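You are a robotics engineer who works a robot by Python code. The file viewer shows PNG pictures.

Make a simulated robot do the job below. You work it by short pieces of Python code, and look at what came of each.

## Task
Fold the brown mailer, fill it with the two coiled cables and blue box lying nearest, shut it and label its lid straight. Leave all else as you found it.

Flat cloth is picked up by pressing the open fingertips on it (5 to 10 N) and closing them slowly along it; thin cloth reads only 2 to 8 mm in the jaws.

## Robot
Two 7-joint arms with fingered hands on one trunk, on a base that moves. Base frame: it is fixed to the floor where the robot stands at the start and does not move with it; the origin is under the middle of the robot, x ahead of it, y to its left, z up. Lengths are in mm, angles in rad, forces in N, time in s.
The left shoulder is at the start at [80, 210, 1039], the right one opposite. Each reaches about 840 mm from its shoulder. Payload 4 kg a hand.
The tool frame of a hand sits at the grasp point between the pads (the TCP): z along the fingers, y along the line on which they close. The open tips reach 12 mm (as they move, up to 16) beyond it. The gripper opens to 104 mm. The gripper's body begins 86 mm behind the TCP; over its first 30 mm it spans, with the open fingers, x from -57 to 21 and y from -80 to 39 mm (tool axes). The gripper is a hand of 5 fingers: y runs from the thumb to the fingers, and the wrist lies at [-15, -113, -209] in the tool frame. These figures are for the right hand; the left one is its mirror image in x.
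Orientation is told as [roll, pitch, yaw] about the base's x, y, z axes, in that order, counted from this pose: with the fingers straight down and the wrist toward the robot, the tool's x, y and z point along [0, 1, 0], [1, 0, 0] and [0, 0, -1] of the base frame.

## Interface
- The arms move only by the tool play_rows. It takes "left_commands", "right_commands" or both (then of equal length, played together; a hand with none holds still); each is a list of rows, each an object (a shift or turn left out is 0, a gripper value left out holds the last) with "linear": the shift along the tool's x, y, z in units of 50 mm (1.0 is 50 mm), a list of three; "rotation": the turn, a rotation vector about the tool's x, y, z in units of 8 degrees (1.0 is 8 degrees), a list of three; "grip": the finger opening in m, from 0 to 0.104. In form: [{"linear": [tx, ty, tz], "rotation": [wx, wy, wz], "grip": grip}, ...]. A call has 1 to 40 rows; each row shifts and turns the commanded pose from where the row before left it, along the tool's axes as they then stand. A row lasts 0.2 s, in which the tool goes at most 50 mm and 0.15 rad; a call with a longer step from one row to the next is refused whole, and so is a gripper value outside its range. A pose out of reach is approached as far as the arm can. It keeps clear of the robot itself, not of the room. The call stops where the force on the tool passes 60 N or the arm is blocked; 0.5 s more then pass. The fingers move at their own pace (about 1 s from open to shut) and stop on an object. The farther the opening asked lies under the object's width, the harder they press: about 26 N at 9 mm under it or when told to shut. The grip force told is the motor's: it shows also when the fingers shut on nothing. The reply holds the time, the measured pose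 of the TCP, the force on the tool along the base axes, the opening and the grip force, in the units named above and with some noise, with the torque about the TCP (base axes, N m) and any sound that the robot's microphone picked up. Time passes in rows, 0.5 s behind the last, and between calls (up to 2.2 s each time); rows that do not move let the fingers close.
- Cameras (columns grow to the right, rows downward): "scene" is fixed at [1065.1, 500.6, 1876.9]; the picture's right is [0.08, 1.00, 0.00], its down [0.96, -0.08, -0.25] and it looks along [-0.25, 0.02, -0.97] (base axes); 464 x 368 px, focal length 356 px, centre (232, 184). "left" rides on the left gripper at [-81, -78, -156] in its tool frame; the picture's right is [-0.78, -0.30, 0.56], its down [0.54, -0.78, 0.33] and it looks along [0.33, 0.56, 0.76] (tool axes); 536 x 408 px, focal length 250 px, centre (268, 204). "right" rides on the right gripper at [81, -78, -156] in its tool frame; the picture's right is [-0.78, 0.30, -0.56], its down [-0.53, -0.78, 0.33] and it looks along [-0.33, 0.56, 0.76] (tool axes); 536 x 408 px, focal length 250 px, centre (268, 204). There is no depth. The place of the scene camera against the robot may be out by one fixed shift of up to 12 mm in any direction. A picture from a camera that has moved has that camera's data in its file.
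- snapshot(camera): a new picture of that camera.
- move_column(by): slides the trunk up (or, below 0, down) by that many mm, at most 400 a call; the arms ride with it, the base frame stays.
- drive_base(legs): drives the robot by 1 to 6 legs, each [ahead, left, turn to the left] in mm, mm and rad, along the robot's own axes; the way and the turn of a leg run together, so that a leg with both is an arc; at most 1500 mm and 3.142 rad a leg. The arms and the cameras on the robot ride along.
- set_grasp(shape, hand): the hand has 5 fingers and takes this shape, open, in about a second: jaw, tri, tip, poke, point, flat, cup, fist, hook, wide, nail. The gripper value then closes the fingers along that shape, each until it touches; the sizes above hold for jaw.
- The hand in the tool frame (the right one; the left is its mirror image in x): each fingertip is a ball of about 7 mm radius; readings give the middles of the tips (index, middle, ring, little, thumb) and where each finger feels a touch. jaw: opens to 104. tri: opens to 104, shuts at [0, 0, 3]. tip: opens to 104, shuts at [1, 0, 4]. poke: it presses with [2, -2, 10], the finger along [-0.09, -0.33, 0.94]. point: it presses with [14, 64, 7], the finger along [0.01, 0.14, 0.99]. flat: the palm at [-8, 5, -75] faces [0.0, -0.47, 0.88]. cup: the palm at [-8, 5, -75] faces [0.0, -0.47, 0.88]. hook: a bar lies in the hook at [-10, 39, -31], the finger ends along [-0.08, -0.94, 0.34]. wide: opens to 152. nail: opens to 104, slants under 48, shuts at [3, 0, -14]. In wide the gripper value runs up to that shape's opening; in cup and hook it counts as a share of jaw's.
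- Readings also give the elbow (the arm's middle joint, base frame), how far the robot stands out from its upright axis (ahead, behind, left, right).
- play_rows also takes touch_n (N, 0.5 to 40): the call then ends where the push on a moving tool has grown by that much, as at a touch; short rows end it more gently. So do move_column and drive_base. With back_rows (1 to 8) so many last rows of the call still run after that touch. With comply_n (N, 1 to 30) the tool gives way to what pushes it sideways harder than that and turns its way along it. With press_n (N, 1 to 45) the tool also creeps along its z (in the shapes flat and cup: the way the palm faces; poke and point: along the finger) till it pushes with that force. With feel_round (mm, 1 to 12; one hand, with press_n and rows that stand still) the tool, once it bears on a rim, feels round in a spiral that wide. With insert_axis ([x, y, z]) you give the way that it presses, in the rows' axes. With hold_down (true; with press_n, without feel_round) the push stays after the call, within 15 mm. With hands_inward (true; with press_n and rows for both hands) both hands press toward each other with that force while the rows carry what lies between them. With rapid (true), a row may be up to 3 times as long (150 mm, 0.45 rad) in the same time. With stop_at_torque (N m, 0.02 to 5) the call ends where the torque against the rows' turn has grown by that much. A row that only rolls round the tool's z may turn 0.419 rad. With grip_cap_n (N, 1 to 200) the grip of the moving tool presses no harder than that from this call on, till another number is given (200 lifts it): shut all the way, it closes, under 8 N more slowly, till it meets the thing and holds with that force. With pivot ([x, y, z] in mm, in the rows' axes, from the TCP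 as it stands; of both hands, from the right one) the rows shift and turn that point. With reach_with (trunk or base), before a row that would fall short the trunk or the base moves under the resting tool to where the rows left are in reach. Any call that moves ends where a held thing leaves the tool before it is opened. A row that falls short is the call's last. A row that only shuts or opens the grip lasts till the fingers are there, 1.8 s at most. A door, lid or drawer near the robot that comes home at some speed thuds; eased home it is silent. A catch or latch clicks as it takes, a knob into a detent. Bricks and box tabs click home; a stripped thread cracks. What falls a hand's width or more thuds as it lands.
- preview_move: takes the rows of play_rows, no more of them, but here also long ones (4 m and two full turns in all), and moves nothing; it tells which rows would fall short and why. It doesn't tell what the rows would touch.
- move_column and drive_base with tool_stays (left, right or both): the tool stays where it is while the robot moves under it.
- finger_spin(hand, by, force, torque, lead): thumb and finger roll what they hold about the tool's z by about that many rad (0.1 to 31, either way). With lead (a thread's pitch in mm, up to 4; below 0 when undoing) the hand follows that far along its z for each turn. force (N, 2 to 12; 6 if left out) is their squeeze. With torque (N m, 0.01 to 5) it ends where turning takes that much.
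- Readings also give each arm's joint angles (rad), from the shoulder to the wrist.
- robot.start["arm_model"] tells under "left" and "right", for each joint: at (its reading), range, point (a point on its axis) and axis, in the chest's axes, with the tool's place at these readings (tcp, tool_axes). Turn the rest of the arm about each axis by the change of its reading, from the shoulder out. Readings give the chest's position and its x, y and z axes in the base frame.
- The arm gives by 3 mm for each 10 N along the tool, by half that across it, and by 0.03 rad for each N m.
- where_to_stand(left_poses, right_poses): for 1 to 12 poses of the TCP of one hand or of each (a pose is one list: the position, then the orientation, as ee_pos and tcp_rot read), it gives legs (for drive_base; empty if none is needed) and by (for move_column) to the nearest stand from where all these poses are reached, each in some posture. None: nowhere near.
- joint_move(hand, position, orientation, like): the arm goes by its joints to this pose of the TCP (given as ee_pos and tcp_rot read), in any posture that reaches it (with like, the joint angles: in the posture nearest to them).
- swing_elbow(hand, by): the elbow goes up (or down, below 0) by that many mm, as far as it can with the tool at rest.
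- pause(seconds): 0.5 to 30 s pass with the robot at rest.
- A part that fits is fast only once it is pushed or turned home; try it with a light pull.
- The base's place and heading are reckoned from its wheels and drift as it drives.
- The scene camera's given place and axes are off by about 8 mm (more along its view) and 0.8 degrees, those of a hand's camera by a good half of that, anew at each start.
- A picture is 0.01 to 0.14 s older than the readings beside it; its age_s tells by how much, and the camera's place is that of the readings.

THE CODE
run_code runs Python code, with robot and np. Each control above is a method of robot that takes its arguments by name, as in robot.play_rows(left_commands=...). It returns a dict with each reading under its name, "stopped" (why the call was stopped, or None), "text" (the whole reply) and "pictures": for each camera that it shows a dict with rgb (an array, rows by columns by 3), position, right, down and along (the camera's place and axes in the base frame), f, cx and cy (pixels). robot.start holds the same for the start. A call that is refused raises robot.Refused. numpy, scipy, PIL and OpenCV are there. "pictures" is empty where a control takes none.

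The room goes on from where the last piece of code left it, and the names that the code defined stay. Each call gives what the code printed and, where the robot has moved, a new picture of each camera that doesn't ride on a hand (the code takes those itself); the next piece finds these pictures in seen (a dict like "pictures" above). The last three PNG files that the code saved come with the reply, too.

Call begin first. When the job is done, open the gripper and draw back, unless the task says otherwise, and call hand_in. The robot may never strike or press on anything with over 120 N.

Request:
begin()

```text
The code runs in /workdir/runs/start0.
clock: 0.0
left_ee_pos: [251.9, 346.2, 936.2]
left_tcp_rot: [-0.002, 0.0, 0.001]
left_force: [-0.6, -0.1, 0.1]
left_ft_torque: [0.0, 0.01, -0.01]
left_grip_width: 103.7
left_grip_force: 0.1
left_shape: jaw
left_fingertips: [[-5.5, 58.3, 2.4], [11.4, 58.2, 3.5], [27.6, 59.8, 0.0], [43.2, 57.6, -18.4], [0.3, -58.8, 1.2]]
left_joint angles: [-1.276, -1.162, 2.562, 2.354, 1.723, -1.941, 0.305]
left_elbow: [-8.2, 464.2, 903.6]
right_ee_pos: [493.9, 23.2, 981.9]
right_tcp_rot: [-0.002, 0.003, 0.001]
right_force: [0.1, 0.4, 0.6]
right_ft_torque: [0.01, 0.02, -0.01]
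right_grip_width: 103.7
right_grip_force: 0.1
right_shape: jaw
right_fingertips: [[5.6, 58.2, 2.8], [-11.3, 58.6, 4.2], [-28.3, 59.0, 0.2], [-42.7, 57.7, -19.0], [0.4, -58.9, 0.8]]
right_joint angles: [-0.88, 1.223, 0.332, 1.559, -0.787, -2.012, 0.056]
right_elbow: [252.6, 4.0, 920.3]
trunk travel left (down, up): [-414.0, 426.0]
robot x, y, heading: [-0.6, -0.2, 0.001]
stands out: [569.0, 270.0, 526.0, 299.0]
chest position: [2.1, 2.9, 1039.3]
chest axes: [[1.0, 0.0, -0.0016], [0.0, 1.0, -0.0017], [0.0016, 0.0017, 1.0]]
at 0 s; pictures: scene
```

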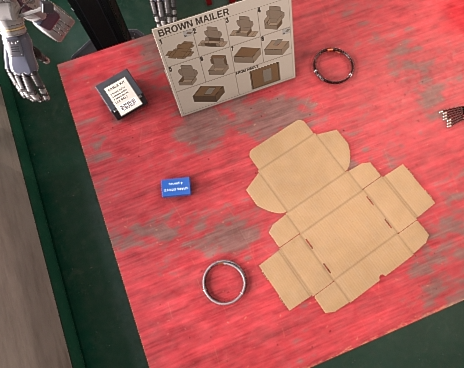

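```python
import numpy as np, cv2
from PIL import Image
print(robot.start.keys())
print(robot.start['text'])
print(robot.start['arm_model'])
def save(img,name,scale=1):
    im=Image.fromarray(img)
    if scale!=1: im=im.resize((int(im.width*scale),int(im.height*scale)),Image.LANCZOS)
    im.save(name)
p=robot.start['pictures']['scene']
print({k:v for k,v in p.items() if k!='rgb'})
save(p['rgb'],'scene.png',3)
L=robot.snapshot(camera='left'); R=robot.snapshot(camera='right')
print(L.keys(), L['text'])
save(L['pictures']['left']['rgb'],'l.png',2); save(R['pictures']['right']['rgb'],'r.png',2)
```

```text
dict_keys(['stopped', 'text', 'clock', 'left_ee_pos', 'left_tcp_rot', 'left_force', 'left_ft_torque', 'left_grip_width', 'left_grip_force', 'left_shape', 'left_fingertips', 'left_joint angles', 'left_elbow', 'right_ee_pos', 'right_tcp_rot', 'right_force', 'right_ft_torque', 'right_grip_width', 'right_grip_force', 'right_shape', 'right_fingertips', 'right_joint angles', 'right_elbow', 'trunk travel left (down, up)', 'robot x, y, heading', 'stands out', 'chest position', 'chest axes', 'pictures', 'arm_model'])
clock: 0.0
left_ee_pos: [251.9, 346.2, 936.2]
left_tcp_rot: [-0.002, 0.0, 0.001]
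left_force: [-0.6, -0.1, 0.1]
left_ft_torque: [0.0, 0.01, -0.01]
left_grip_width: 103.7
left_grip_force: 0.1
left_shape: jaw
left_fingertips: [[-5.5, 58.3, 2.4], [11.4, 58.2, 3.5], [27.6, 59.8, 0.0], [43.2, 57.6, -18.4], [0.3, -58.8, 1.2]]
left_joint angles: [-1.276, -1.162, 2.562, 2.354, 1.723, -1.941, 0.305]
left_elbow: [-8.2, 464.2, 903.6]
right_ee_pos: [493.9, 23.2, 981.9]
right_tcp_rot: [-0.002, 0.003, 0.001]
right_force: [0.1, 0.4, 0.6]
right_ft_torque: [0.01, 0.02, -0.01]
right_grip_width: 103.7
right_grip_force: 0.1
right_shape: jaw
right_fingertips: [[5.6, 58.2, 2.8], [-11.3, 58.6, 4.2], [-28.3, 59.0, 0.2], [-42.7, 57.7, -19.0], [0.4, -58.9, 0.8]]
right_joint angles: [-0.88, 1.223, 0.332, 1.559, -0.787, -2.012, 0.056]
right_elbow: [252.6, 4.0, 920.3]
trunk travel left (down, up): [-414.0, 426.0]
robot x, y, heading: [-0.6, -0.2, 0.001]
stands out: [569.0, 270.0, 526.0, 299.0]
chest position: [2.1, 2.9, 1039.3]
chest axes: [[1.0, 0.0, -0.0016], [0.0, 1.0, -0.0017], [0.0016, 0.0017, 1.0]]
{'left': {'at': [-1.27514, -1.16169, 2.56284, 2.35358, 1.72212, -1.94133, 0.30508], 'range': [[-1.8675, 1.8675], [-1.15192, 2.16421], [-2.56563, 2.56563], [0.03491, 2.56563], [-2.86234, 2.86234], [-2.00713, 2.00713], [-3.00197, 3.00197]], 'point': [[78.3, 208.1, 70.6], [78.4, 208.2, 0.6], [54.4, 287.3, -35.1], [-10.2, 462.2, -133.8], [34.6, 416.0, -59.8], [134.5, 358.5, 108.6], [176.8, 358.6, 52.8]], 'axis': [[-0.0016, -0.0017, 1.0], [-0.9566, -0.2914, -0.002], [0.2668, -0.8783, 0.3967], [0.865, 0.0367, -0.5004], [-0.4894, 0.2816, -0.8253], [-0.2398, -0.9534, -0.1831], [-0.6043, -0.001, 0.7968]], 'slides': [False, False, False, False, False, False, False], 'tcp': [248.6, 343.8, -100.3], 'tool_axes': [[0.0005, 1.0, 0.0017], [1.0, -0.0005, 0.0031], [0.0031, 0.0017, -1.0]]}, 'right':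 {'at': [-0.8793, 1.22348, 0.33161, 1.55806, -0.78662, -2.01202, 0.05533], 'range': [[-1.8675, 1.8675], [-1.15192, 2.16421], [-2.56563, 2.56563], [0.03491, 2.56563], [-2.86234, 2.86234], [-2.00713, 2.00713], [-3.00197, 3.00197]], 'point': [[78.3, -211.9, 69.9], [78.4, -211.8, -0.1], [132.4, -146.6, -30.6], [249.3, 4.9, -119.4], [281.8, -5.0, -27.4], [376.1, 4.8, 153.2], [418.3, 4.9, 97.4]], 'axis': [[0.0016, 0.0017, -1.0], [0.7703, -0.6377, 0.0001], [0.6001, 0.7249, -0.3382], [0.6581, -0.6878, -0.3063], [0.4623, 0.0479, 0.8855], [0.044, -0.9985, 0.0311], [0.6035, 0.0018, -0.7974]], 'slides': [False, False, False, False, False, False, False], 'tcp': [490.0, 20.3, -55.7], 'tool_axes': [[0.0, 1.0, 0.0022], [1.0, 0.0, 0.0021], [0.0021, 0.0022, -1.0]]}}
{'position': array([1065.1,  500.6, 1876.9]), 'right': array([0.0844, 0.9964, 0.    ]), 'down': array([ 0.9645, -0.0817, -0.2513]), 'along': array([-0.2504,  0.0212, -0.9679]), 'f': 355.8, 'cx': 232.0, 'cy': 184.0, 'age_s': 0.125}
dict_keys(['stopped', 'text', 'taken', 'pictures']) taken
at 0 s; pictures: scene.png, l.png, r.png
```

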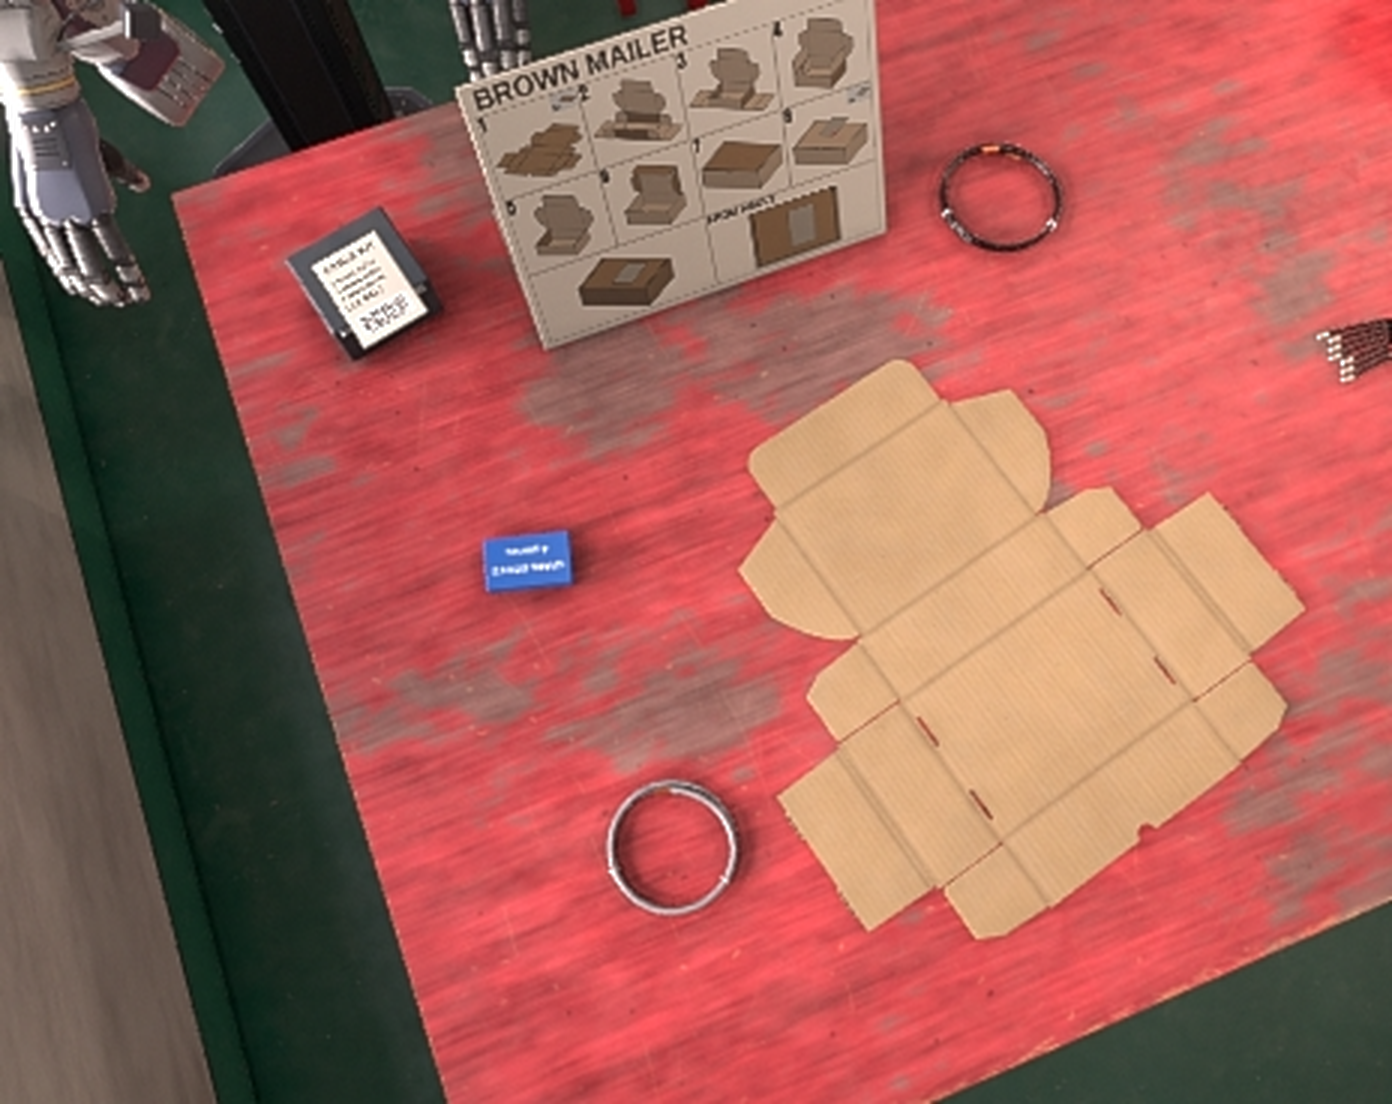

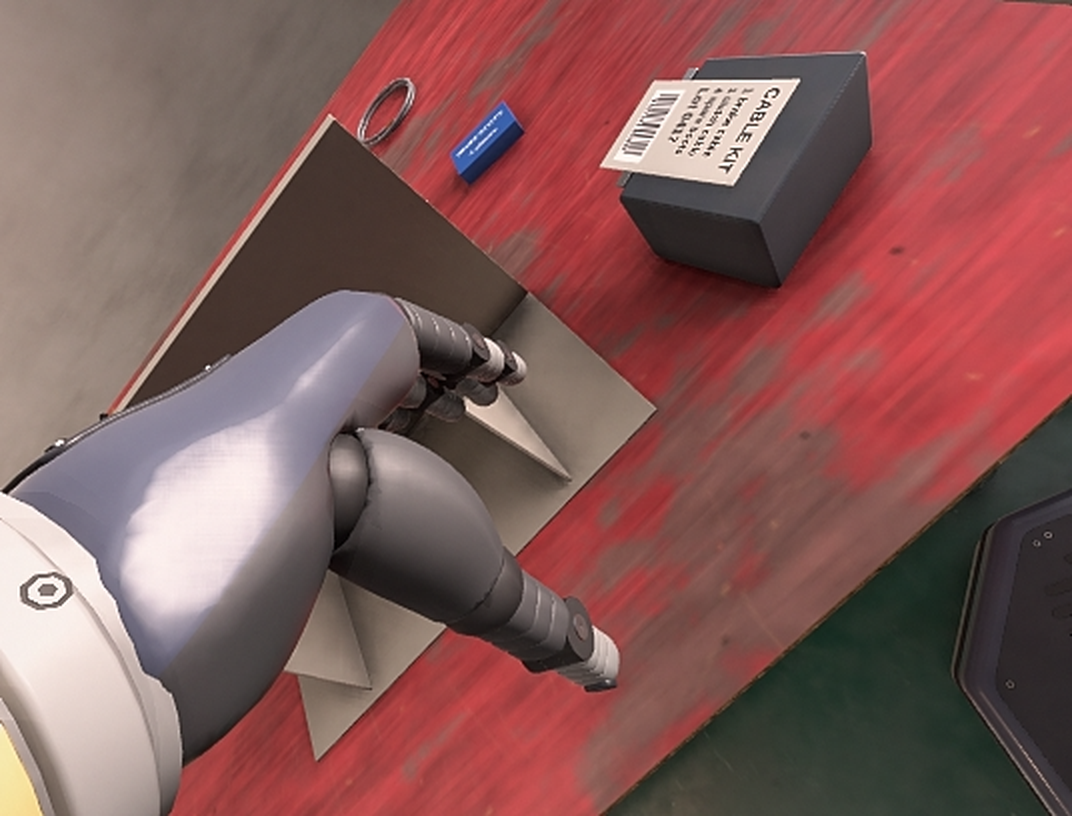

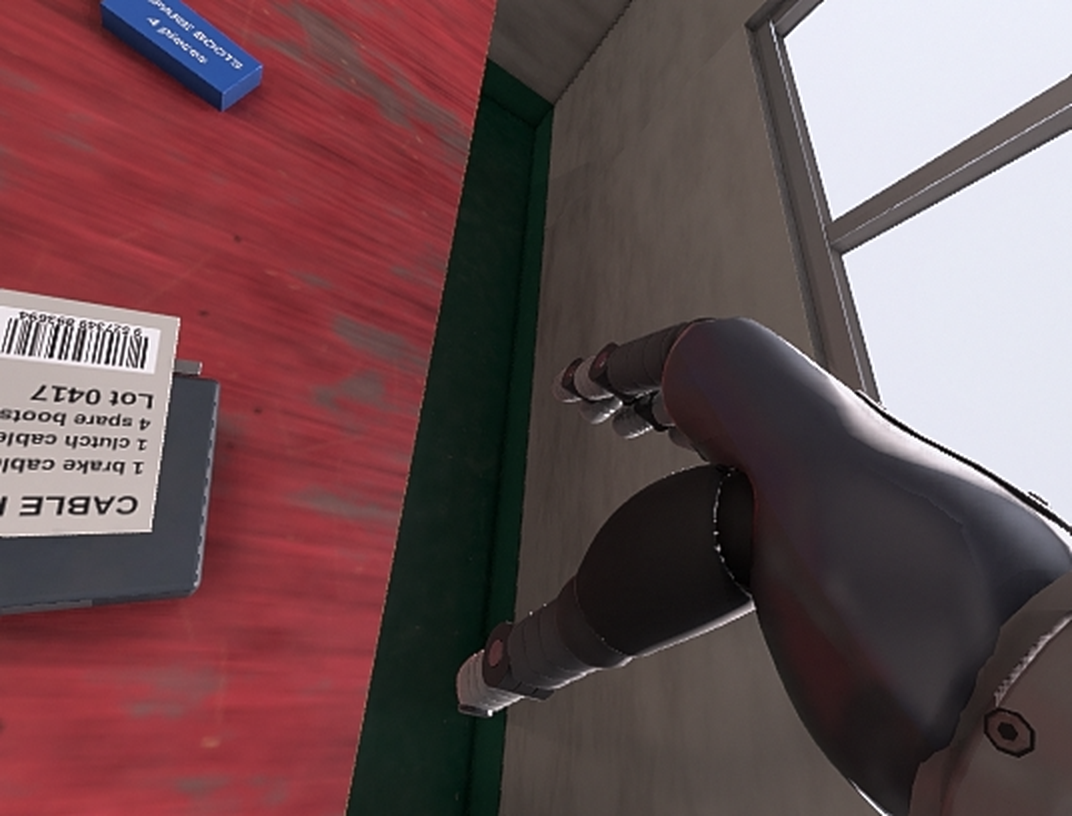

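```python
def ray(p,u,v):
    d=np.array(p['along'])+np.array(p['right'])*(u-p['cx'])/p['f']+np.array(p['down'])*(v-p['cy'])/p['f']
    return np.array(p['position'],float), d/np.linalg.norm(d)
def onz(p,u,v,z):
    o,d=ray(p,u,v); return o+d*(z-o[2])/d[2]
def proj(p,X):
    X=np.array(X,float); d=X-np.array(p['position'])
    z=d@np.array(p['along'])
    return np.stack([p['cx']+p['f']*(d@np.array(p['right']))/z, p['cy']+p['f']*(d@np.array(p['down']))/z],-1)
def tri(obs):
    A=np.zeros((3,3)); b=np.zeros(3)
    for p,u,v in obs:
        o,d=ray(p,u,v); M=np.eye(3)-np.outer(d,d); A+=M; b+=M@o
    X=np.linalg.solve(A,b)
    return X,[float(np.linalg.norm((np.eye(3)-np.outer(ray(p,u,v)[1],ray(p,u,v)[1]))@(X-ray(p,u,v)[0]))) for p,u,v in obs]
S0=robot.start['pictures']['scene']; L0=L['pictures']['left']; R0=R['pictures']['right']
print({k:v for k,v in L0.items() if k!='rgb'});print({k:v for k,v in R0.items() if k!='rgb'})
# label corners
print(tri([(S0,377/3,230/3),(L0,735/2,185/2)]))
print(tri([(S0,312/3,265/3),(L0,800/2,79/2),(R0,152/2,531/2)]))
print(tri([(S0,363/3,348/3),(L0,654/2,80/2),(R0,180/2,317/2)]))
print(tri([(S0,427/3,310/3),(L0,601/2,167/2)]))
print('table corner',tri([(S0,172/3,194/3),(L0,1072/2,5/2)]))
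print('blue',tri([(S0,484/3,538/3),(L0,523/2,130/2),(R0,222/2,108/2)]))
print('ring',tri([(S0,673/3,846/3),(L0,387/2,111/2)]))
print('sign', tri([(S0,457/3,88/3),(L0,331/2,116/2)]), tri([(S0,545/3,348/3),(L0,527/2,291/2)]))
im=S0['rgb'][0:125,140:310]
save(im,'sign.png',8)
```

```text
{'position': array([ 175. ,  266.6, 1092.3]), 'right': array([-0.295 , -0.7769, -0.5563]), 'down': array([-0.7767,  0.5341, -0.3341]), 'along': array([ 0.5566,  0.3335, -0.7609]), 'f': 250.0, 'cx': 268.0, 'cy': 204.0, 'age_s': 0.113}
{'position': array([ 415.7,  105.1, 1138.3]), 'right': array([ 0.2958, -0.7756,  0.5576]), 'down': array([-0.7773, -0.5347, -0.3316]), 'along': array([ 0.5554, -0.3353, -0.761 ]), 'f': 250.0, 'cx': 268.0, 'cy': 204.0, 'age_s': 0.122}
(array([408.51580153, 205.81339903, 843.79200915]), [2.9136950349161306, 2.9136950349161603])
(array([446.64306724, 137.5557811 , 843.41040232]), [1.8400038887234047, 1.3858150836884628, 2.694366129319544])
(array([546.73357058, 191.39027712, 841.23136744]), [0.9916237577176771, 0.5126391597778537, 1.3640374698587565])
(array([507.70721287, 258.77305088, 841.38212897]), [1.501169757321503, 1.5011697573214817])
table corner (array([371.16234278,  24.56931551, 855.12488737]), [30.706771659983005, 30.706771659983044])
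blue (array([747.01721851, 297.61168203, 772.24343349]), [2.9860326522786673, 2.2564089643703054, 4.792868477607562])
ring (array([1080.25426672,  472.90993271,  767.23147992]), [3.411929535135702, 3.4119295351357444])
sign (array([ 386.19920781,  333.35164239, 1029.10258024]), [3.1124911416782988, 3.1124911416782313]) (array([528.91164763, 374.05309381, 771.82252541]), [1.496666337707807, 1.4966663377077711])
at 0 s; pictures: sign.png
```

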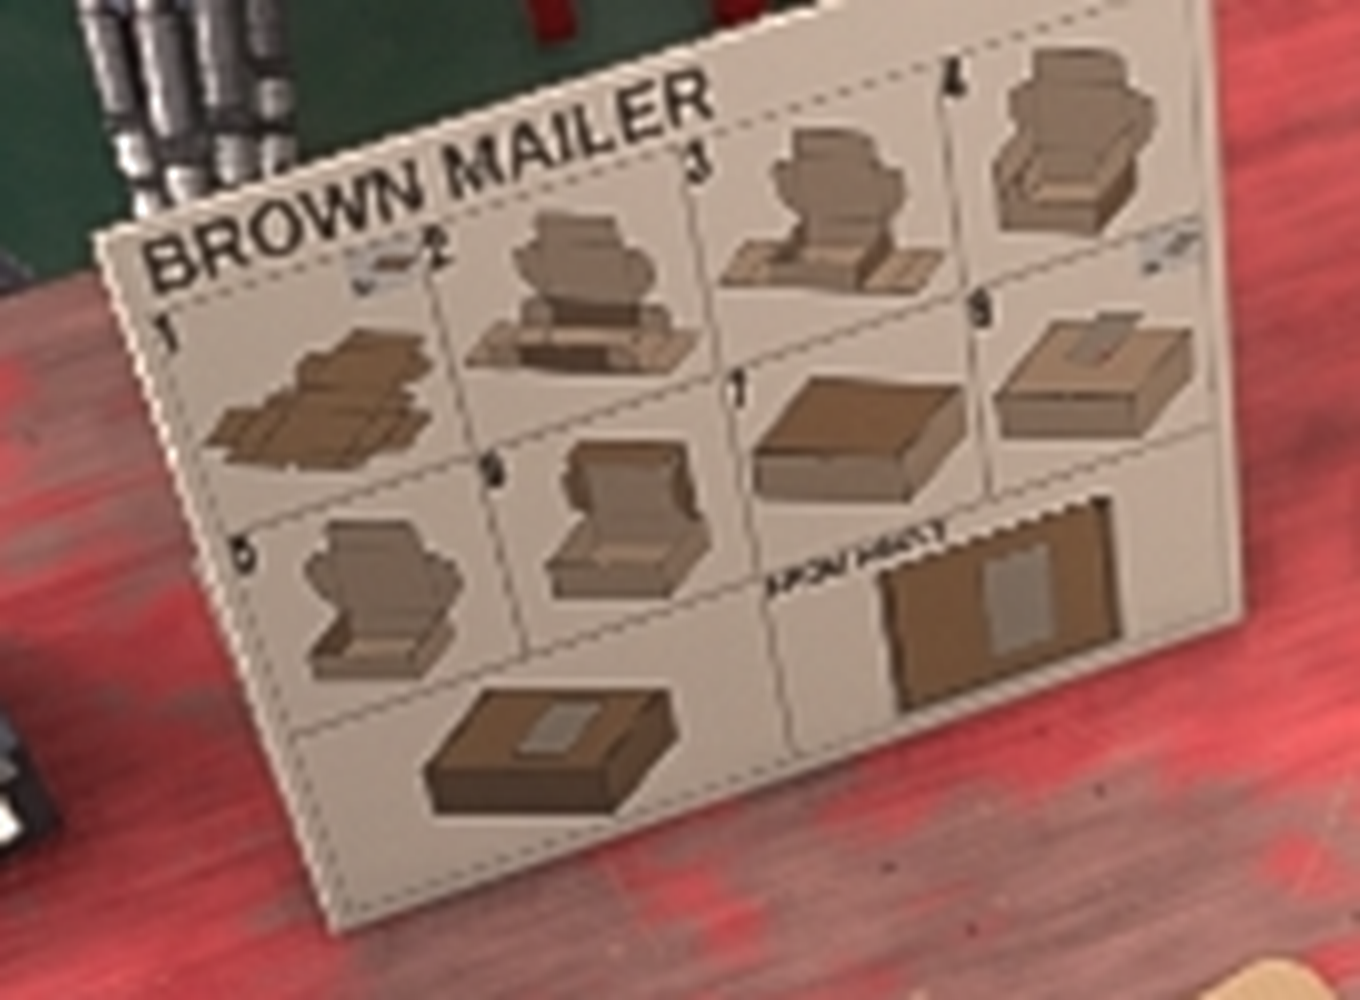

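```python
def ortho(p,z,x0,x1,y0,y1,res=1.0,grid=100,ang=0,org=(0,0),name=None):
    # image: right = +a, up = +b ; (a,b) frame rotated by ang about org
    a=np.arange(x0,x1,res); b=np.arange(y1,y0,-res)
    A,B=np.meshgrid(a,b)
    c,s=np.cos(ang),np.sin(ang)
    X=np.stack([org[0]+c*A-s*B,org[1]+s*A+c*B,np.full_like(A,z)],-1)
    uv=proj(p,X).astype(np.float32)
    dep=(X-np.array(p['position']))@np.array(p['along'])
    uv[dep<=0]=-10
    im=cv2.remap(p['rgb'],uv[...,0]-0.5,uv[...,1]-0.5,cv2.INTER_CUBIC)
    im=np.ascontiguousarray(im)
    if grid:
        ov=im.copy()
        for g in np.arange(np.ceil(x0/grid)*grid,x1,grid):
            u=int((g-x0)/res); cv2.line(ov,(u,0),(u,im.shape[0]),(0,255,255),1); cv2.putText(im,str(int(g)),(u+2,12),0,0.4,(255,255,255),1); cv2.putText(ov,str(int(g)),(u+2,12),0,0.4,(255,255,255),1)
        for g in np.arange(np.ceil(y0/grid)*grid,y1,grid):
            v=int((y1-g)/res); cv2.line(ov,(0,v),(im.shape[1],v),(0,255,255),1); cv2.putText(im,str(int(g)),(2,v-2),0,0.4,(255,255,255),1); cv2.putText(ov,str(int(g)),(2,v-2),0,0.4,(255,255,255),1)
        im=cv2.addWeighted(im,0.65,ov,0.35,0)
    if name: Image.fromarray(im).save(name)
    return im
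ortho(S0,765,-100,1500,-400,1400,1.5,100,name='map.png')
for nm,(u,v) in dict(tc=(172,194),te=(445,1100),tb=(430,110),tf1=(935,1100),tf2=(1390,893)).items(): print(nm,onz(S0,u/3,v/3,765))
```

```text
tc [290.80911011 -53.75918679 765.        ]
te [1293.09707147  242.06733377  765.        ]
tb [201.64293359 251.82349467 765.        ]
tf1 [1332.37091626  705.72206065  765.        ]
tf2 [1184.54670525 1182.62018534  765.        ]
at 0 s; pictures: map.png
```

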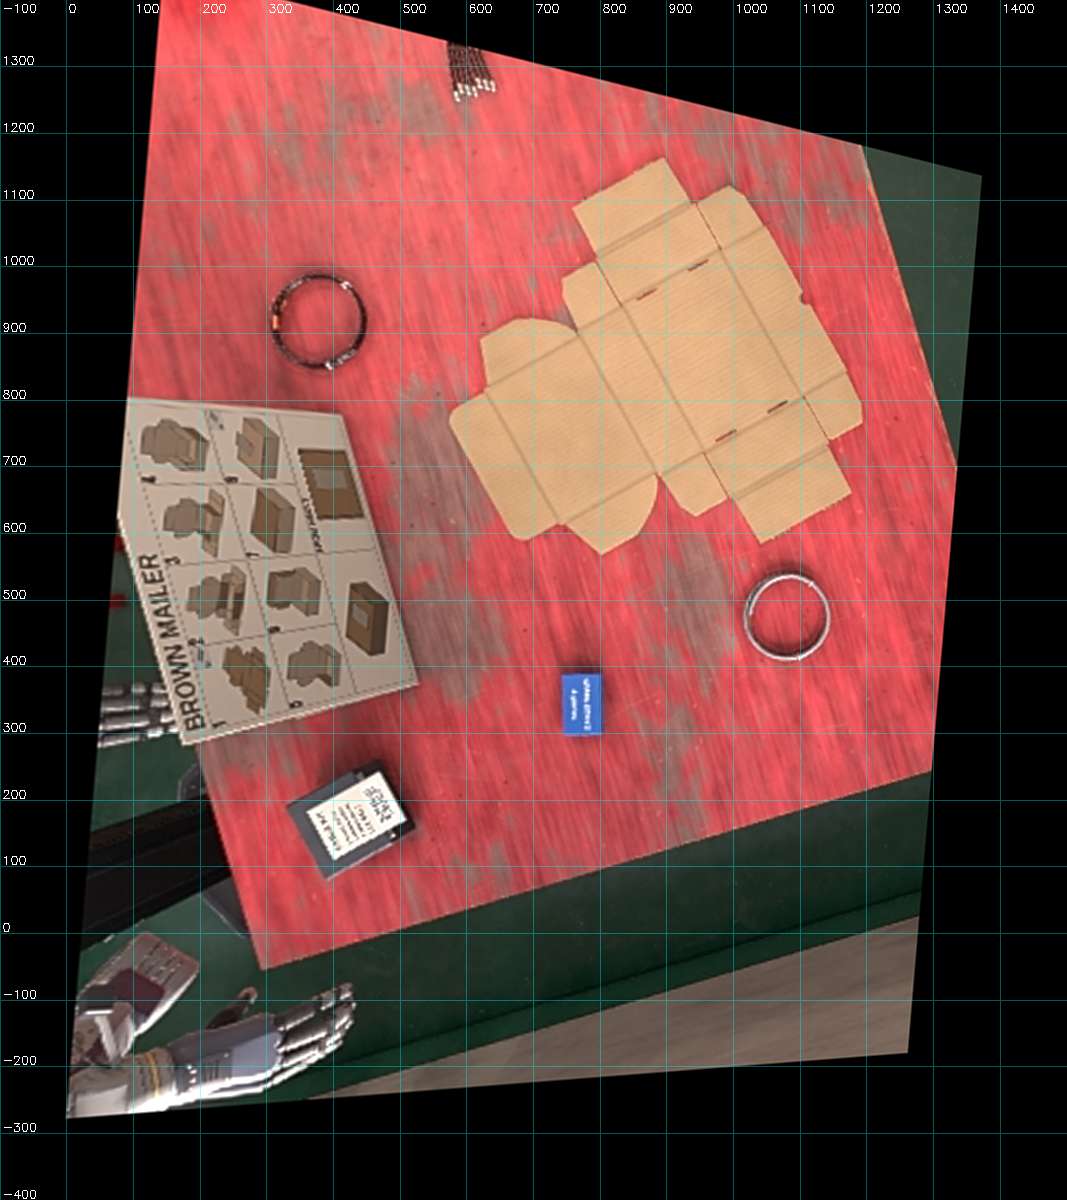

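```python
for nm,(u,v) in dict(w1=(30,262),w2=(250,1100)).items(): print(nm,onz(S0,u/3,v/3,0))
print(onz(R0,485/2,815/2,0),onz(R0,535/2,125/2,0),onz(R0,483/2,92/2,0))
r=robot.move_column(by=300)
print(r['text'])
def snap(c):
    return robot.snapshot(camera=c)['pictures'][c]
L1=snap('left');R1=snap('right')
save(L1['rgb'],'l.png',2); save(R1['rgb'],'r.png',2)
```

```text
w1 [-113.88525101 -705.92162905    0.        ]
w2 [1423.57909577 -247.27066926    0.        ]
[ 303.21566234 -618.43533891    0.        ] [2386.93465723   43.45464019    0.        ] [2308.65578438  263.28588633    0.        ]
clock: 4.0
left_ee_pos: [252.4, 345.8, 1236.3]
left_tcp_rot: [-0.004, 0.001, 0.001]
left_force: [-0.3, 0.4, 0.2]
left_ft_torque: [0.0, 0.01, 0.01]
left_grip_width: 103.7
left_grip_force: 0.0
left_shape: jaw
left_fingertips: [[-5.5, 58.3, 2.4], [11.4, 58.2, 3.5], [27.6, 59.8, 0.0], [43.2, 57.6, -18.4], [0.3, -58.8, 1.2]]
left_joint angles: [-1.271, -1.159, 2.559, 2.356, 1.721, -1.939, 0.304]
left_elbow: [-9.4, 462.1, 1205.1]
right_ee_pos: [493.3, 25.5, 1281.7]
right_tcp_rot: [-0.002, 0.003, 0.001]
right_force: [-0.7, -0.7, -0.9]
right_ft_torque: [-0.01, 0.0, 0.0]
right_grip_width: 103.7
right_grip_force: 0.1
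right_shape: jaw
right_fingertips: [[5.6, 58.2, 2.8], [-11.3, 58.6, 4.2], [-28.3, 59.0, 0.2], [-42.7, 57.7, -19.0], [0.4, -58.9, 0.8]]
right_joint angles: [-0.878, 1.222, 0.33, 1.559, -0.785, -2.012, 0.058]
right_elbow: [249.8, 6.9, 1219.2]
trunk travel left (down, up): [-714.0, 126.0]
robot x, y, heading: [-0.6, -0.2, 0.001]
stands out: [570.0, 270.0, 526.0, 298.0]
chest position: [3.0, 2.0, 1339.4]
chest axes: [[1.0, 0.0, -0.0017], [0.0, 1.0, -0.0018], [0.0017, 0.0018, 1.0]]
at 4 s; pictures: scene, l.png, r.png
```

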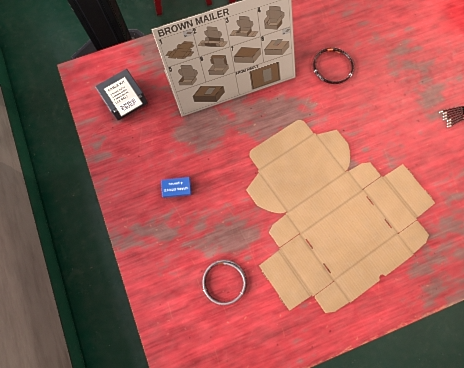

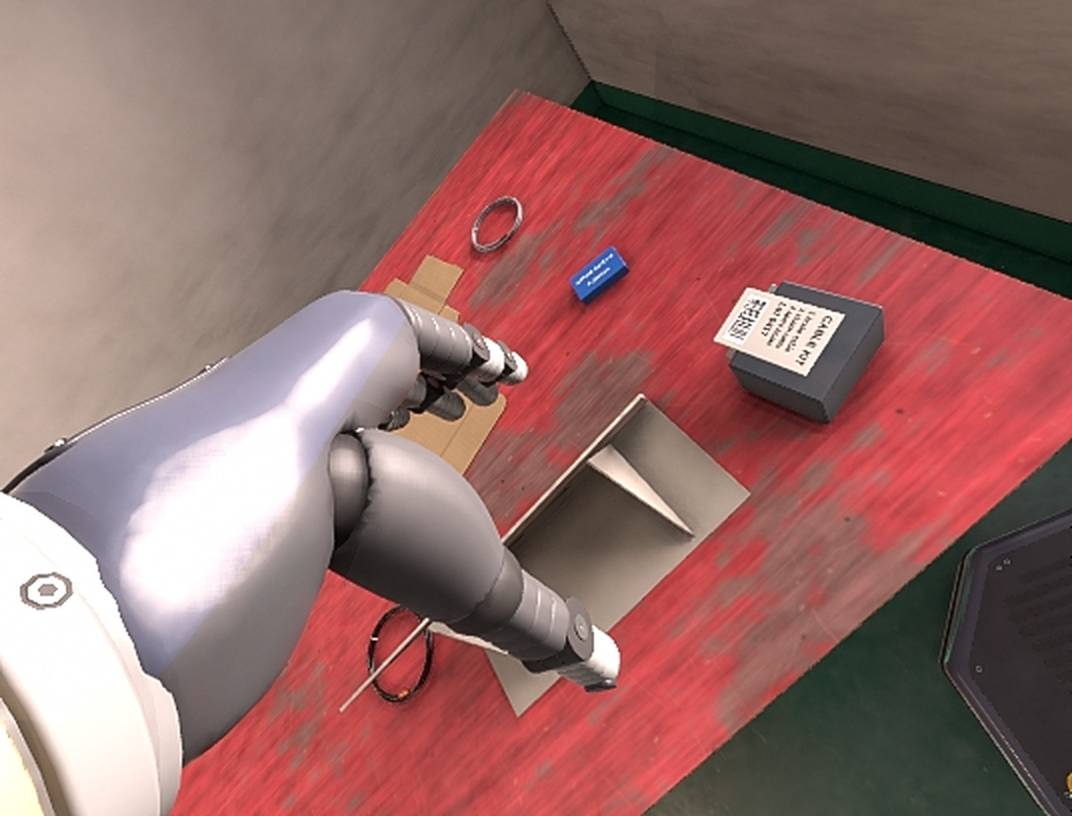

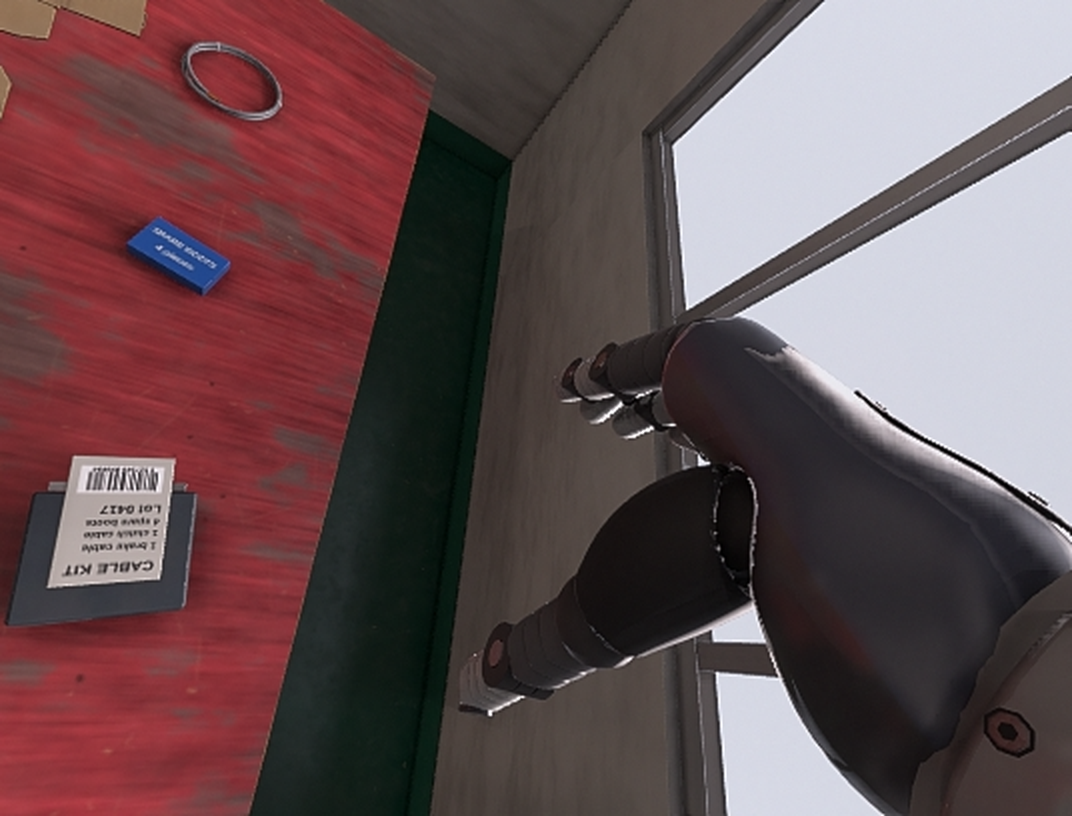

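```python
from scipy.spatial.transform import Rotation as Rot, Slerp
RB=np.array([[0,1,0],[1,0,0],[0,0,-1]],float).T
def rpy2R(rpy): return Rot.from_euler('xyz',rpy).as_matrix()@RB
def R2rpy(R): return Rot.from_matrix(R@RB.T).as_euler('xyz')
ST={}
def upd(r):
    for k,v in r.items():
        if k not in('pictures',): ST[k]=v
    return r
upd(r)
def pose(h): return np.array(ST[h+'_ee_pos'],float), rpy2R(ST[h+'_tcp_rot'])
def mkrows(p0,R0,p1,R1,step=40,astep=0.13,n=None,grip=None):
    p0=np.array(p0,float);p1=np.array(p1,float)
    rv=Rot.from_matrix(R0.T@R1).as_rotvec()
    if n is None: n=max(1,int(np.ceil(max(np.linalg.norm(p1-p0)/step,np.linalg.norm(rv)/astep))))
    rows=[];R=R0.copy();dR=Rot.from_rotvec(rv/n).as_matrix()
    for i in range(n):
        row={'linear':list(map(float,R.T@(p1-p0)/n/50)),'rotation':list(map(float,rv/n/np.radians(8)))}
        if grip is not None: row['grip']=float(grip)
        rows.append(row);R=R@dR
    return rows
def brief(r,h=None):
    for hh in ([h] if h else ['left','right']):
        print(hh,'pos',r[hh+'_ee_pos'],'rot',r[hh+'_tcp_rot'],'F',r[hh+'_force'],'w',r[hh+'_grip_width'],'gf',r[hh+'_grip_force'])
    if r['stopped']: print('STOPPED',r['stopped'])
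    for k in r:
        if 'sound' in k or 'touch' in k or 'heard' in k: print(k,r[k])
def Rz(a): return Rot.from_euler('z',a).as_matrix()
def Rx(a): return Rot.from_euler('x',a).as_matrix()
def Ry(a): return Rot.from_euler('y',a).as_matrix()
p,R=pose('left')
for tgt,rpy in [([250,500,1350],[0,-0.6,1.2]),([200,600,1400],[0,-0.7,1.4])]:
    print(robot.preview_move(left_commands=mkrows(p,R,tgt,rpy2R(rpy)))['text'])
p,R=pose('right')
for tgt,rpy in [([500,50,1400],[0,-0.6,1.2])]:
    print(robot.preview_move(right_commands=mkrows(p,R,tgt,rpy2R(rpy)))['text'])
```

```text
left hand would fall short: row 1, 2, 3, 4, 5, 6, 8 (row 1: joint 2, 3 at its end (1 is at the shoulder); short by 15.0 mm and 0.105 rad; another posture of the arm reaches the last pose; with reach_with the robot looks for a place from which the rows are in reach)
left fingertips at the last pose, as now bent (base frame): [[272.0, 544.0, 1382.0], [257.0, 551.0, 1382.0], [240.0, 556.0, 1386.0], [221.0, 549.0, 1400.0], [231.0, 456.0, 1317.0]]
left hand would fall short: row 1, 2, 3, 4, 5, 7 (row 1: joint 2, 3 at its end (1 is at the shoulder); short by 22.0 mm and 0.105 rad; another posture of the arm reaches the last pose; with reach_with the robot looks for a place from which the rows are in reach)
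left fingertips at the last pose, as now bent (base frame): [[212.0, 644.0, 1437.0], [196.0, 649.0, 1437.0], [179.0, 650.0, 1441.0], [161.0, 638.0, 1453.0], [191.0, 557.0, 1362.0]]
every row is in reach
right fingertips at the last pose, as now bent (base frame): [[511.0, 95.0, 1431.0], [527.0, 90.0, 1431.0], [542.0, 82.0, 1434.0], [551.0, 65.0, 1449.0], [481.0, 3.0, 1366.0]]
at 4 s; pictures: scene
```

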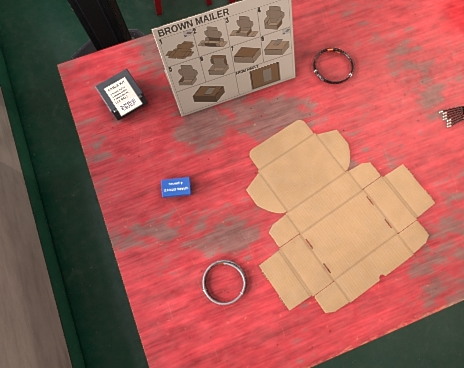

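```python
from scipy.optimize import least_squares
AM=robot.start['arm_model']
def fk(h,q,full=False):
    m=AM[h]; R=np.eye(3); t=np.zeros(3); pts=[]
    for i in range(7):
        ax=np.array(m['axis'][i]);ax=ax/np.linalg.norm(ax); pt=np.array(m['point'][i])
        pts.append(R@pt+t)
        Ri=Rot.from_rotvec(ax*(q[i]-m['at'][i])).as_matrix()
        t=t+R@(pt-Ri@pt); R=R@Ri
    P=R@np.array(m['tcp'])+t; Rt=R@np.array(m['tool_axes']).T
    return (P,Rt,np.array(pts)) if full else (P,Rt)
def chest(): return np.array(ST['chest position'],float), np.array(ST['chest axes'],float).T
for h in('left','right'):
    P,Rt,pts=fk(h,ST[h+'_joint angles'],True); c,C=chest()
    print(c+C@P,R2rpy(C@Rt),ST[h+'_ee_pos']); print(np.round(pts))
    P,Rt,pts=fk(h,np.zeros(7),True); print('zero',np.round(P),np.round(Rt,2),np.round(pts))
def ik(h,P,R,q0=None,cC=None,w=0.3,n=8,seed=0):
    c,C=cC if cC is not None else chest()
    Pl=C.T@(np.array(P,float)-c); Rl=C.T@R
    rg=np.array(AM[h]['range']); mid=rg.mean(1); half=(rg[:,1]-rg[:,0])/2
    def f(q):
        p,r=fk(h,q)
        return np.concatenate([(p-Pl),300*Rot.from_matrix(r@Rl.T).as_rotvec(),w*((q-mid)/half)**3*3])
    rng=np.random.default_rng(seed); out=[]
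    starts=[np.clip(q0,rg[:,0]+1e-3,rg[:,1]-1e-3)] if q0 is not None else [mid+half*rng.uniform(-.7,.7,7) for _ in range(n)]
    for s in starts:
        o=least_squares(f,s,bounds=(rg[:,0],rg[:,1]),max_nfev=80)
        e=np.linalg.norm(o.fun[:6]); marg=np.min(half-np.abs(o.x-mid))
        el=c+C@fk(h,o.x,True)[2][3]
        out.append((round(e,1),round(marg,2),np.round(o.x,2),np.round(el)))
    out.sort(key=lambda o:(o[0]>2,-o[1]))
    return out
for o in ik('left',[250,600,1350],rpy2R([0,-0.6,1.2])): print(o)
for o in ik('left',[450,250,1200],rpy2R([0,0,0])): print(o)
for o in ik('left',[450,250,1200],rpy2R([0,-0.5,-0.5])): print(o)
```

```text
[ 251.19795482  345.40445154 1237.14233471] [-0.0009703  -0.00127237  0.00053491] [252.4, 345.8, 1236.3]
[[  78.  208.   71.]
 [  78.  208.    1.]
 [  54.  287.  -35.]
 [ -11.  461. -134.]
 [  34.  415.  -61.]
 [ 134.  358.  108.]
 [ 177.  358.   52.]]
zero [  44.  195. -835.] [[-0.   0.8 -0.6]
 [ 1.   0.   0. ]
 [ 0.  -0.6 -0.8]] [[  78.  208.   71.]
 [  78.  208.    1.]
 [  79.  208.  -89.]
 [  59.  209. -299.]
 [  79.  209. -395.]
 [  79.  209. -600.]
 [  79.  209. -670.]]
[ 493.05298203   22.07717579 1282.62736645] [ 0.00127348 -0.00120622 -0.00173551] [493.3, 25.5, 1281.7]
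[[  78. -212.   70.]
 [  78. -212.   -0.]
 [ 132. -147.  -31.]
 [ 249.    5. -120.]
 [ 282.   -5.  -28.]
 [ 376.    5.  153.]
 [ 418.    5.   97.]]
zero [  44. -195. -835.] [[-0.   0.8 -0.6]
 [ 1.   0.   0. ]
 [ 0.  -0.6 -0.8]] [[  78. -212.   70.]
 [  78. -212.   -0.]
 [  78. -212.  -90.]
 [  59. -211. -300.]
 [  79. -211. -396.]
 [  79. -211. -600.]
 [  79. -211. -670.]]
(np.float64(0.0), np.float64(0.39), array([0.1 , 1.72, 1.07, 2.17, 2.27, 1.32, 2.  ]), array([ 380.,  221., 1375.]))
(np.float64(0.0), np.float64(0.39), array([ 0.27,  1.45,  0.9 ,  2.17, -0.73, -1.55, -0.91]), array([ 371.,  275., 1292.]))
(np.float64(0.0), np.float64(0.39), array([ 0.17,  1.6 ,  1.01,  2.17, -0.81, -1.42, -1.05]), array([ 380.,  243., 1339.]))
(np.float64(0.0), np.float64(0.39), array([ 0.17,  1.6 ,  1.  ,  2.17, -0.81, -1.43, -1.04]), array([ 380.,  245., 1336.]))
(np.float64(0.0), np.float64(0.28), array([ 0.48,  1.24,  0.7 ,  2.17, -0.56, -1.73, -0.68]), array([ 334.,  328., 1227.]))
(np.float64(0.0), np.float64(0.2), array([ 0.62,  1.15,  0.57,  2.17, -0.44, -1.8 , -0.53]), array([ 304.,  356., 1200.]))
(np.float64(0.0), np.float64(0.1), array([ 1.39,  1.01, -0.2 ,  2.17,  0.14, -1.91,  0.18]), array([ 120.,  451., 1163.]))
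(np.float64(0.0), np.float64(0.04), array([ 1.83,  1.18, -0.62,  2.17, -2.66,  1.78, -2.55]), array([   0.,  470., 1211.]))
(np.float64(0.0), np.float64(0.49), array([ 1.19,  1.46, -1.19,  2.08,  1.17, -1.52,  0.8 ]), array([ 175.,  493., 1298.]))
(np.float64(0.0), np.float64(0.49), array([ 1.25,  1.63, -1.3 ,  2.08, -1.87,  1.34, -2.28]), array([ 158.,  501., 1353.]))
(np.float64(0.0), np.float64(0.49), array([ 1.25,  1.63, -1.3 ,  2.08, -1.87,  1.34, -2.28]), array([ 158.,  501., 1353.]))
(np.float64(0.0), np.float64(0.48), array([-0.83,  1.67,  1.33,  2.08, -1.17, -1.52, -1.24]), array([ 268.,  -24., 1365.]))
(np.float64(0.0), np.float64(0.48), array([-0.83,  1.67,  1.33,  2.08, -1.17, -1.52, -1.24]), array([ 268.,  -24., 1365.]))
(np.float64(0.0), np.float64(0.44), array([-0.85,  1.73,  1.36,  2.08,  1.94,  1.47,  1.89]), array([ 263.,  -25., 1382.]))
(np.float64(0.0), np.float64(0.29), array([ 1.08,  1.25, -1.03,  2.08,  1.03, -1.72,  0.7 ]), array([ 198.,  467., 1235.]))
(np.float64(96.3), np.float64(0.0), array([ 1.87, -1.15, -1.87,  2.33, -0.94, -1.45, -0.82]), array([ 143.,  -55., 1212.]))
(np.float64(0.0), np.float64(0.41), array([ 1.12,  0.52, -0.55,  2.15,  1.13, -1.53, -0.38]), array([ 130.,  335., 1070.]))
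(np.float64(0.0), np.float64(0.41), array([ 1.08,  0.51, -0.51,  2.15,  1.11, -1.55, -0.39]), array([ 134.,  330., 1069.]))
(np.float64(0.0), np.float64(0.29), array([ 0.91,  0.47, -0.31,  2.15, -2.08,  1.63,  2.72]), array([ 150.,  308., 1064.]))
(np.float64(0.0), np.float64(0.28), array([-1.56, -0.87,  1.97,  2.15,  1.34, -1.1 , -0.22]), array([  60.,  435., 1141.]))
(np.float64(0.0), np.float64(0.25), array([ 1.07,  0.51, -0.5 ,  2.15, -2.03,  1.55,  2.75]), array([ 135.,  329., 1068.]))
(np.float64(0.0), np.float64(0.21), array([ 1.66,  1.94, -1.83,  2.15, -0.01,  0.09,  1.73]), array([  38.,  486., 1452.]))
(np.float64(0.0), np.float64(0.14), array([ 1.63,  2.02, -1.89,  2.15, -2.31, -0.12, -2.21]), array([  47.,  476., 1476.]))
(np.float64(11.6), np.float64(0.0), array([ 1.64,  1.92, -1.83,  2.19, -1.57,  0.02, -3.  ]), array([  42.,  489., 1447.]))
at 4 s; pictures: none, as the robot has not moved
```

```python
o=ik('left',[250,720,1400],rpy2R([0,-0.8,1.3]),q0=[1.2,1,-0.2,1.8,0.2,-1.5,0.1]); print(o)
r=upd(robot.joint_move(hand='left',position=[250,720,1400],orientation=[0,-0.8,1.3],like=list(map(float,o[0][2]))))
print(r['text'])
L2=snap('left'); save(L2['rgb'],'l.png',2)
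```

```text
[(np.float64(0.0), np.float64(0.61), array([ 0.94,  1.09,  0.38,  1.84, -0.21, -1.4 , -0.28]), array([ 240.,  414., 1185.]))]
Traceback (most recent call last):
  File "code7", line 3, in <module>
    r=upd(robot.joint_move(hand='left',position=[250,720,1400],orientation=[0,-0.8,1.3],like=list(map(float,o[0][2]))))
          ~~~~~~~~~~~~~~~~^^^^^^^^^^^^^^^^^^^^^^^^^^^^^^^^^^^^^^^^^^^^^^^^^^^^^^^^^^^^^^^^^^^^^^^^^^^^^^^^^^^^^^^^^^^^
Refused: it found no way there; nothing moved
at 4 s; pictures: scene
```

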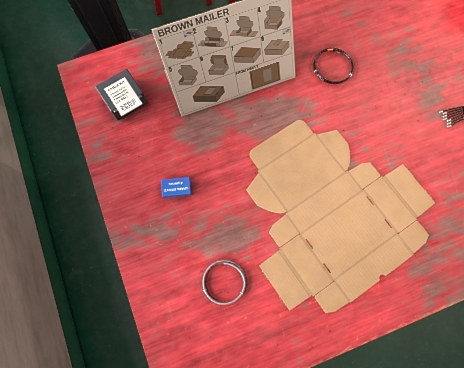

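```python
def wfk(h,q):
    c,C=chest();P,R=fk(h,q);return c+C@P,C@R
def pathinfo(h,q1,q0=None):
    q0=np.array(ST[h+'_joint angles']) if q0 is None else np.array(q0); q1=np.array(q1)
    P=np.array([wfk(h,q0+(q1-q0)*s)[0] for s in np.linspace(0,1,21)])
    d=P[-1]-P[0]; t=np.clip((P-P[0])@d/(d@d),0,1)
    dev=np.linalg.norm(P-P[0]-t[:,None]*d,axis=1).max()
    return round(dev), round(min(P[0,2],P[-1,2])-P[:,2].min()), P
for q1 in ([0.6,0.5,0,2.1,0,-1.2,0],[0.3,0.5,0.4,2.1,0.5,-1.5,0],[0.9,0.5,0,2.1,1.0,-1.5,0],[0.94,1.09,0.38,1.84,-0.21,-1.4,-0.28],[0.,0.6,0.9,2.1,0.8,-1.6,0]):
    dev,sink,P=pathinfo('left',q1); p,R=wfk('left',q1)
    print(q1,dev,sink,np.round(p),np.round(R2rpy(R),2),np.round(P[::4]).tolist())
```

```text
[0.6, 0.5, 0, 2.1, 0, -1.2, 0] 210 201 [ 494.  474. 1259.] [-0.   -0.75  0.6 ] [[251.0, 345.0, 1237.0], [246.0, 371.0, 1137.0], [273.0, 352.0, 1056.0], [355.0, 340.0, 1041.0], [451.0, 387.0, 1113.0], [494.0, 474.0, 1259.0]]
[0.3, 0.5, 0.4, 2.1, 0.5, -1.5, 0] 175 159 [ 508.  348. 1226.] [-0.5  -0.51  0.46] [[251.0, 345.0, 1237.0], [244.0, 353.0, 1150.0], [269.0, 321.0, 1083.0], [342.0, 287.0, 1069.0], [437.0, 294.0, 1121.0], [508.0, 348.0, 1226.0]]
[0.9, 0.5, 0, 2.1, 1.0, -1.5, 0] 163 142 [ 464.  358. 1258.] [-0.56 -0.6   0.31] [[251.0, 345.0, 1237.0], [226.0, 335.0, 1144.0], [256.0, 287.0, 1097.0], [340.0, 263.0, 1116.0], [422.0, 293.0, 1186.0], [464.0, 358.0, 1258.0]]
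[0.94, 1.09, 0.38, 1.84, -0.21, -1.4, -0.28] 235 201 [ 251.  720. 1398.] [-0.   -0.79  1.3 ] [[251.0, 345.0, 1237.0], [236.0, 398.0, 1135.0], [264.0, 404.0, 1049.0], [346.0, 452.0, 1051.0], [375.0, 592.0, 1173.0], [251.0, 720.0, 1398.0]]
[0.0, 0.6, 0.9, 2.1, 0.8, -1.6, 0] 148 131 [ 495.  310. 1278.] [-0.95 -0.56  0.52] [[251.0, 345.0, 1237.0], [251.0, 346.0, 1166.0], [280.0, 316.0, 1116.0], [346.0, 284.0, 1112.0], [430.0, 279.0, 1168.0], [495.0, 310.0, 1278.0]]
at 4 s; pictures: none, as the robot has not moved
```

```python
def go(h,P=None,R=None,step=40,astep=0.13,n=None,grip=None,show=True,**kw):
    p0,R0=pose(h)
    P=p0 if P is None else np.array(P,float); R=R0 if R is None else (rpy2R(R) if np.ndim(R)==1 else R)
    rows=mkrows(p0,R0,P,R,step,astep,n,grip)
    for i in range(0,len(rows),40):
        r=upd(robot.play_rows(**{h+'_commands':rows[i:i+40]},**kw))
        if r['stopped']: break
    if show: brief(r,h)
    return r
r=go('right',[500,50,1480],[0,-0.5,1.5])
print(r['text'])
R2=snap('right'); save(R2['rgb'],'r.png',2)
```

```text
right pos [496.1, 36.6, 1406.8] rot [0.099, -0.314, 0.907] F [-0.3, -0.6, -0.4] w 103.7 gf 0.2
clock: 6.9
left_ee_pos: [251.4, 347.8, 1237.2]
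left_tcp_rot: [-0.004, 0.001, 0.001]
left_force: [0.2, 0.5, 0.2]
left_ft_torque: [-0.04, -0.03, 0.01]
left_grip_width: 103.7
left_grip_force: 0.0
left_shape: jaw
left_fingertips: [[-5.5, 58.3, 2.4], [11.4, 58.2, 3.5], [27.6, 59.8, 0.0], [43.2, 57.6, -18.4], [0.3, -58.8, 1.2]]
left_joint angles: [-1.271, -1.157, 2.559, 2.356, 1.721, -1.941, 0.302]
left_elbow: [-7.7, 460.3, 1206.5]
right_ee_pos: [496.1, 36.6, 1406.8]
right_tcp_rot: [0.099, -0.314, 0.907]
right_force: [-0.3, -0.6, -0.4]
right_ft_torque: [-0.02, 0.01, 0.02]
right_grip_width: 103.7
right_grip_force: 0.2
right_shape: jaw
right_fingertips: [[5.6, 58.2, 2.8], [-11.3, 58.6, 4.2], [-28.3, 59.0, 0.2], [-42.7, 57.7, -19.0], [0.4, -58.9, 0.8]]
right_joint angles: [-0.925, 1.738, 0.876, 1.485, -0.579, -2.018, -0.892]
right_elbow: [248.0, 37.4, 1377.6]
right hand out of reach, approached as far as the arm can: row 9 (row 9: the arm would meet the robot's body; short by 13.0 mm and 0.105 rad)
right joints allow a turn about the tool's z of: [1.571, 0.0]
trunk travel left (down, up): [-714.0, 126.0]
robot x, y, heading: [-0.6, -0.2, 0.001]
stands out: [572.0, 270.0, 526.0, 298.0]
chest position: [2.0, 1.8, 1340.8]
chest axes: [[1.0, 0.0, -0.0016], [0.0, 1.0, -0.0017], [0.0016, 0.0017, 1.0]]
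at 7 s; pictures: scene, r.png
```

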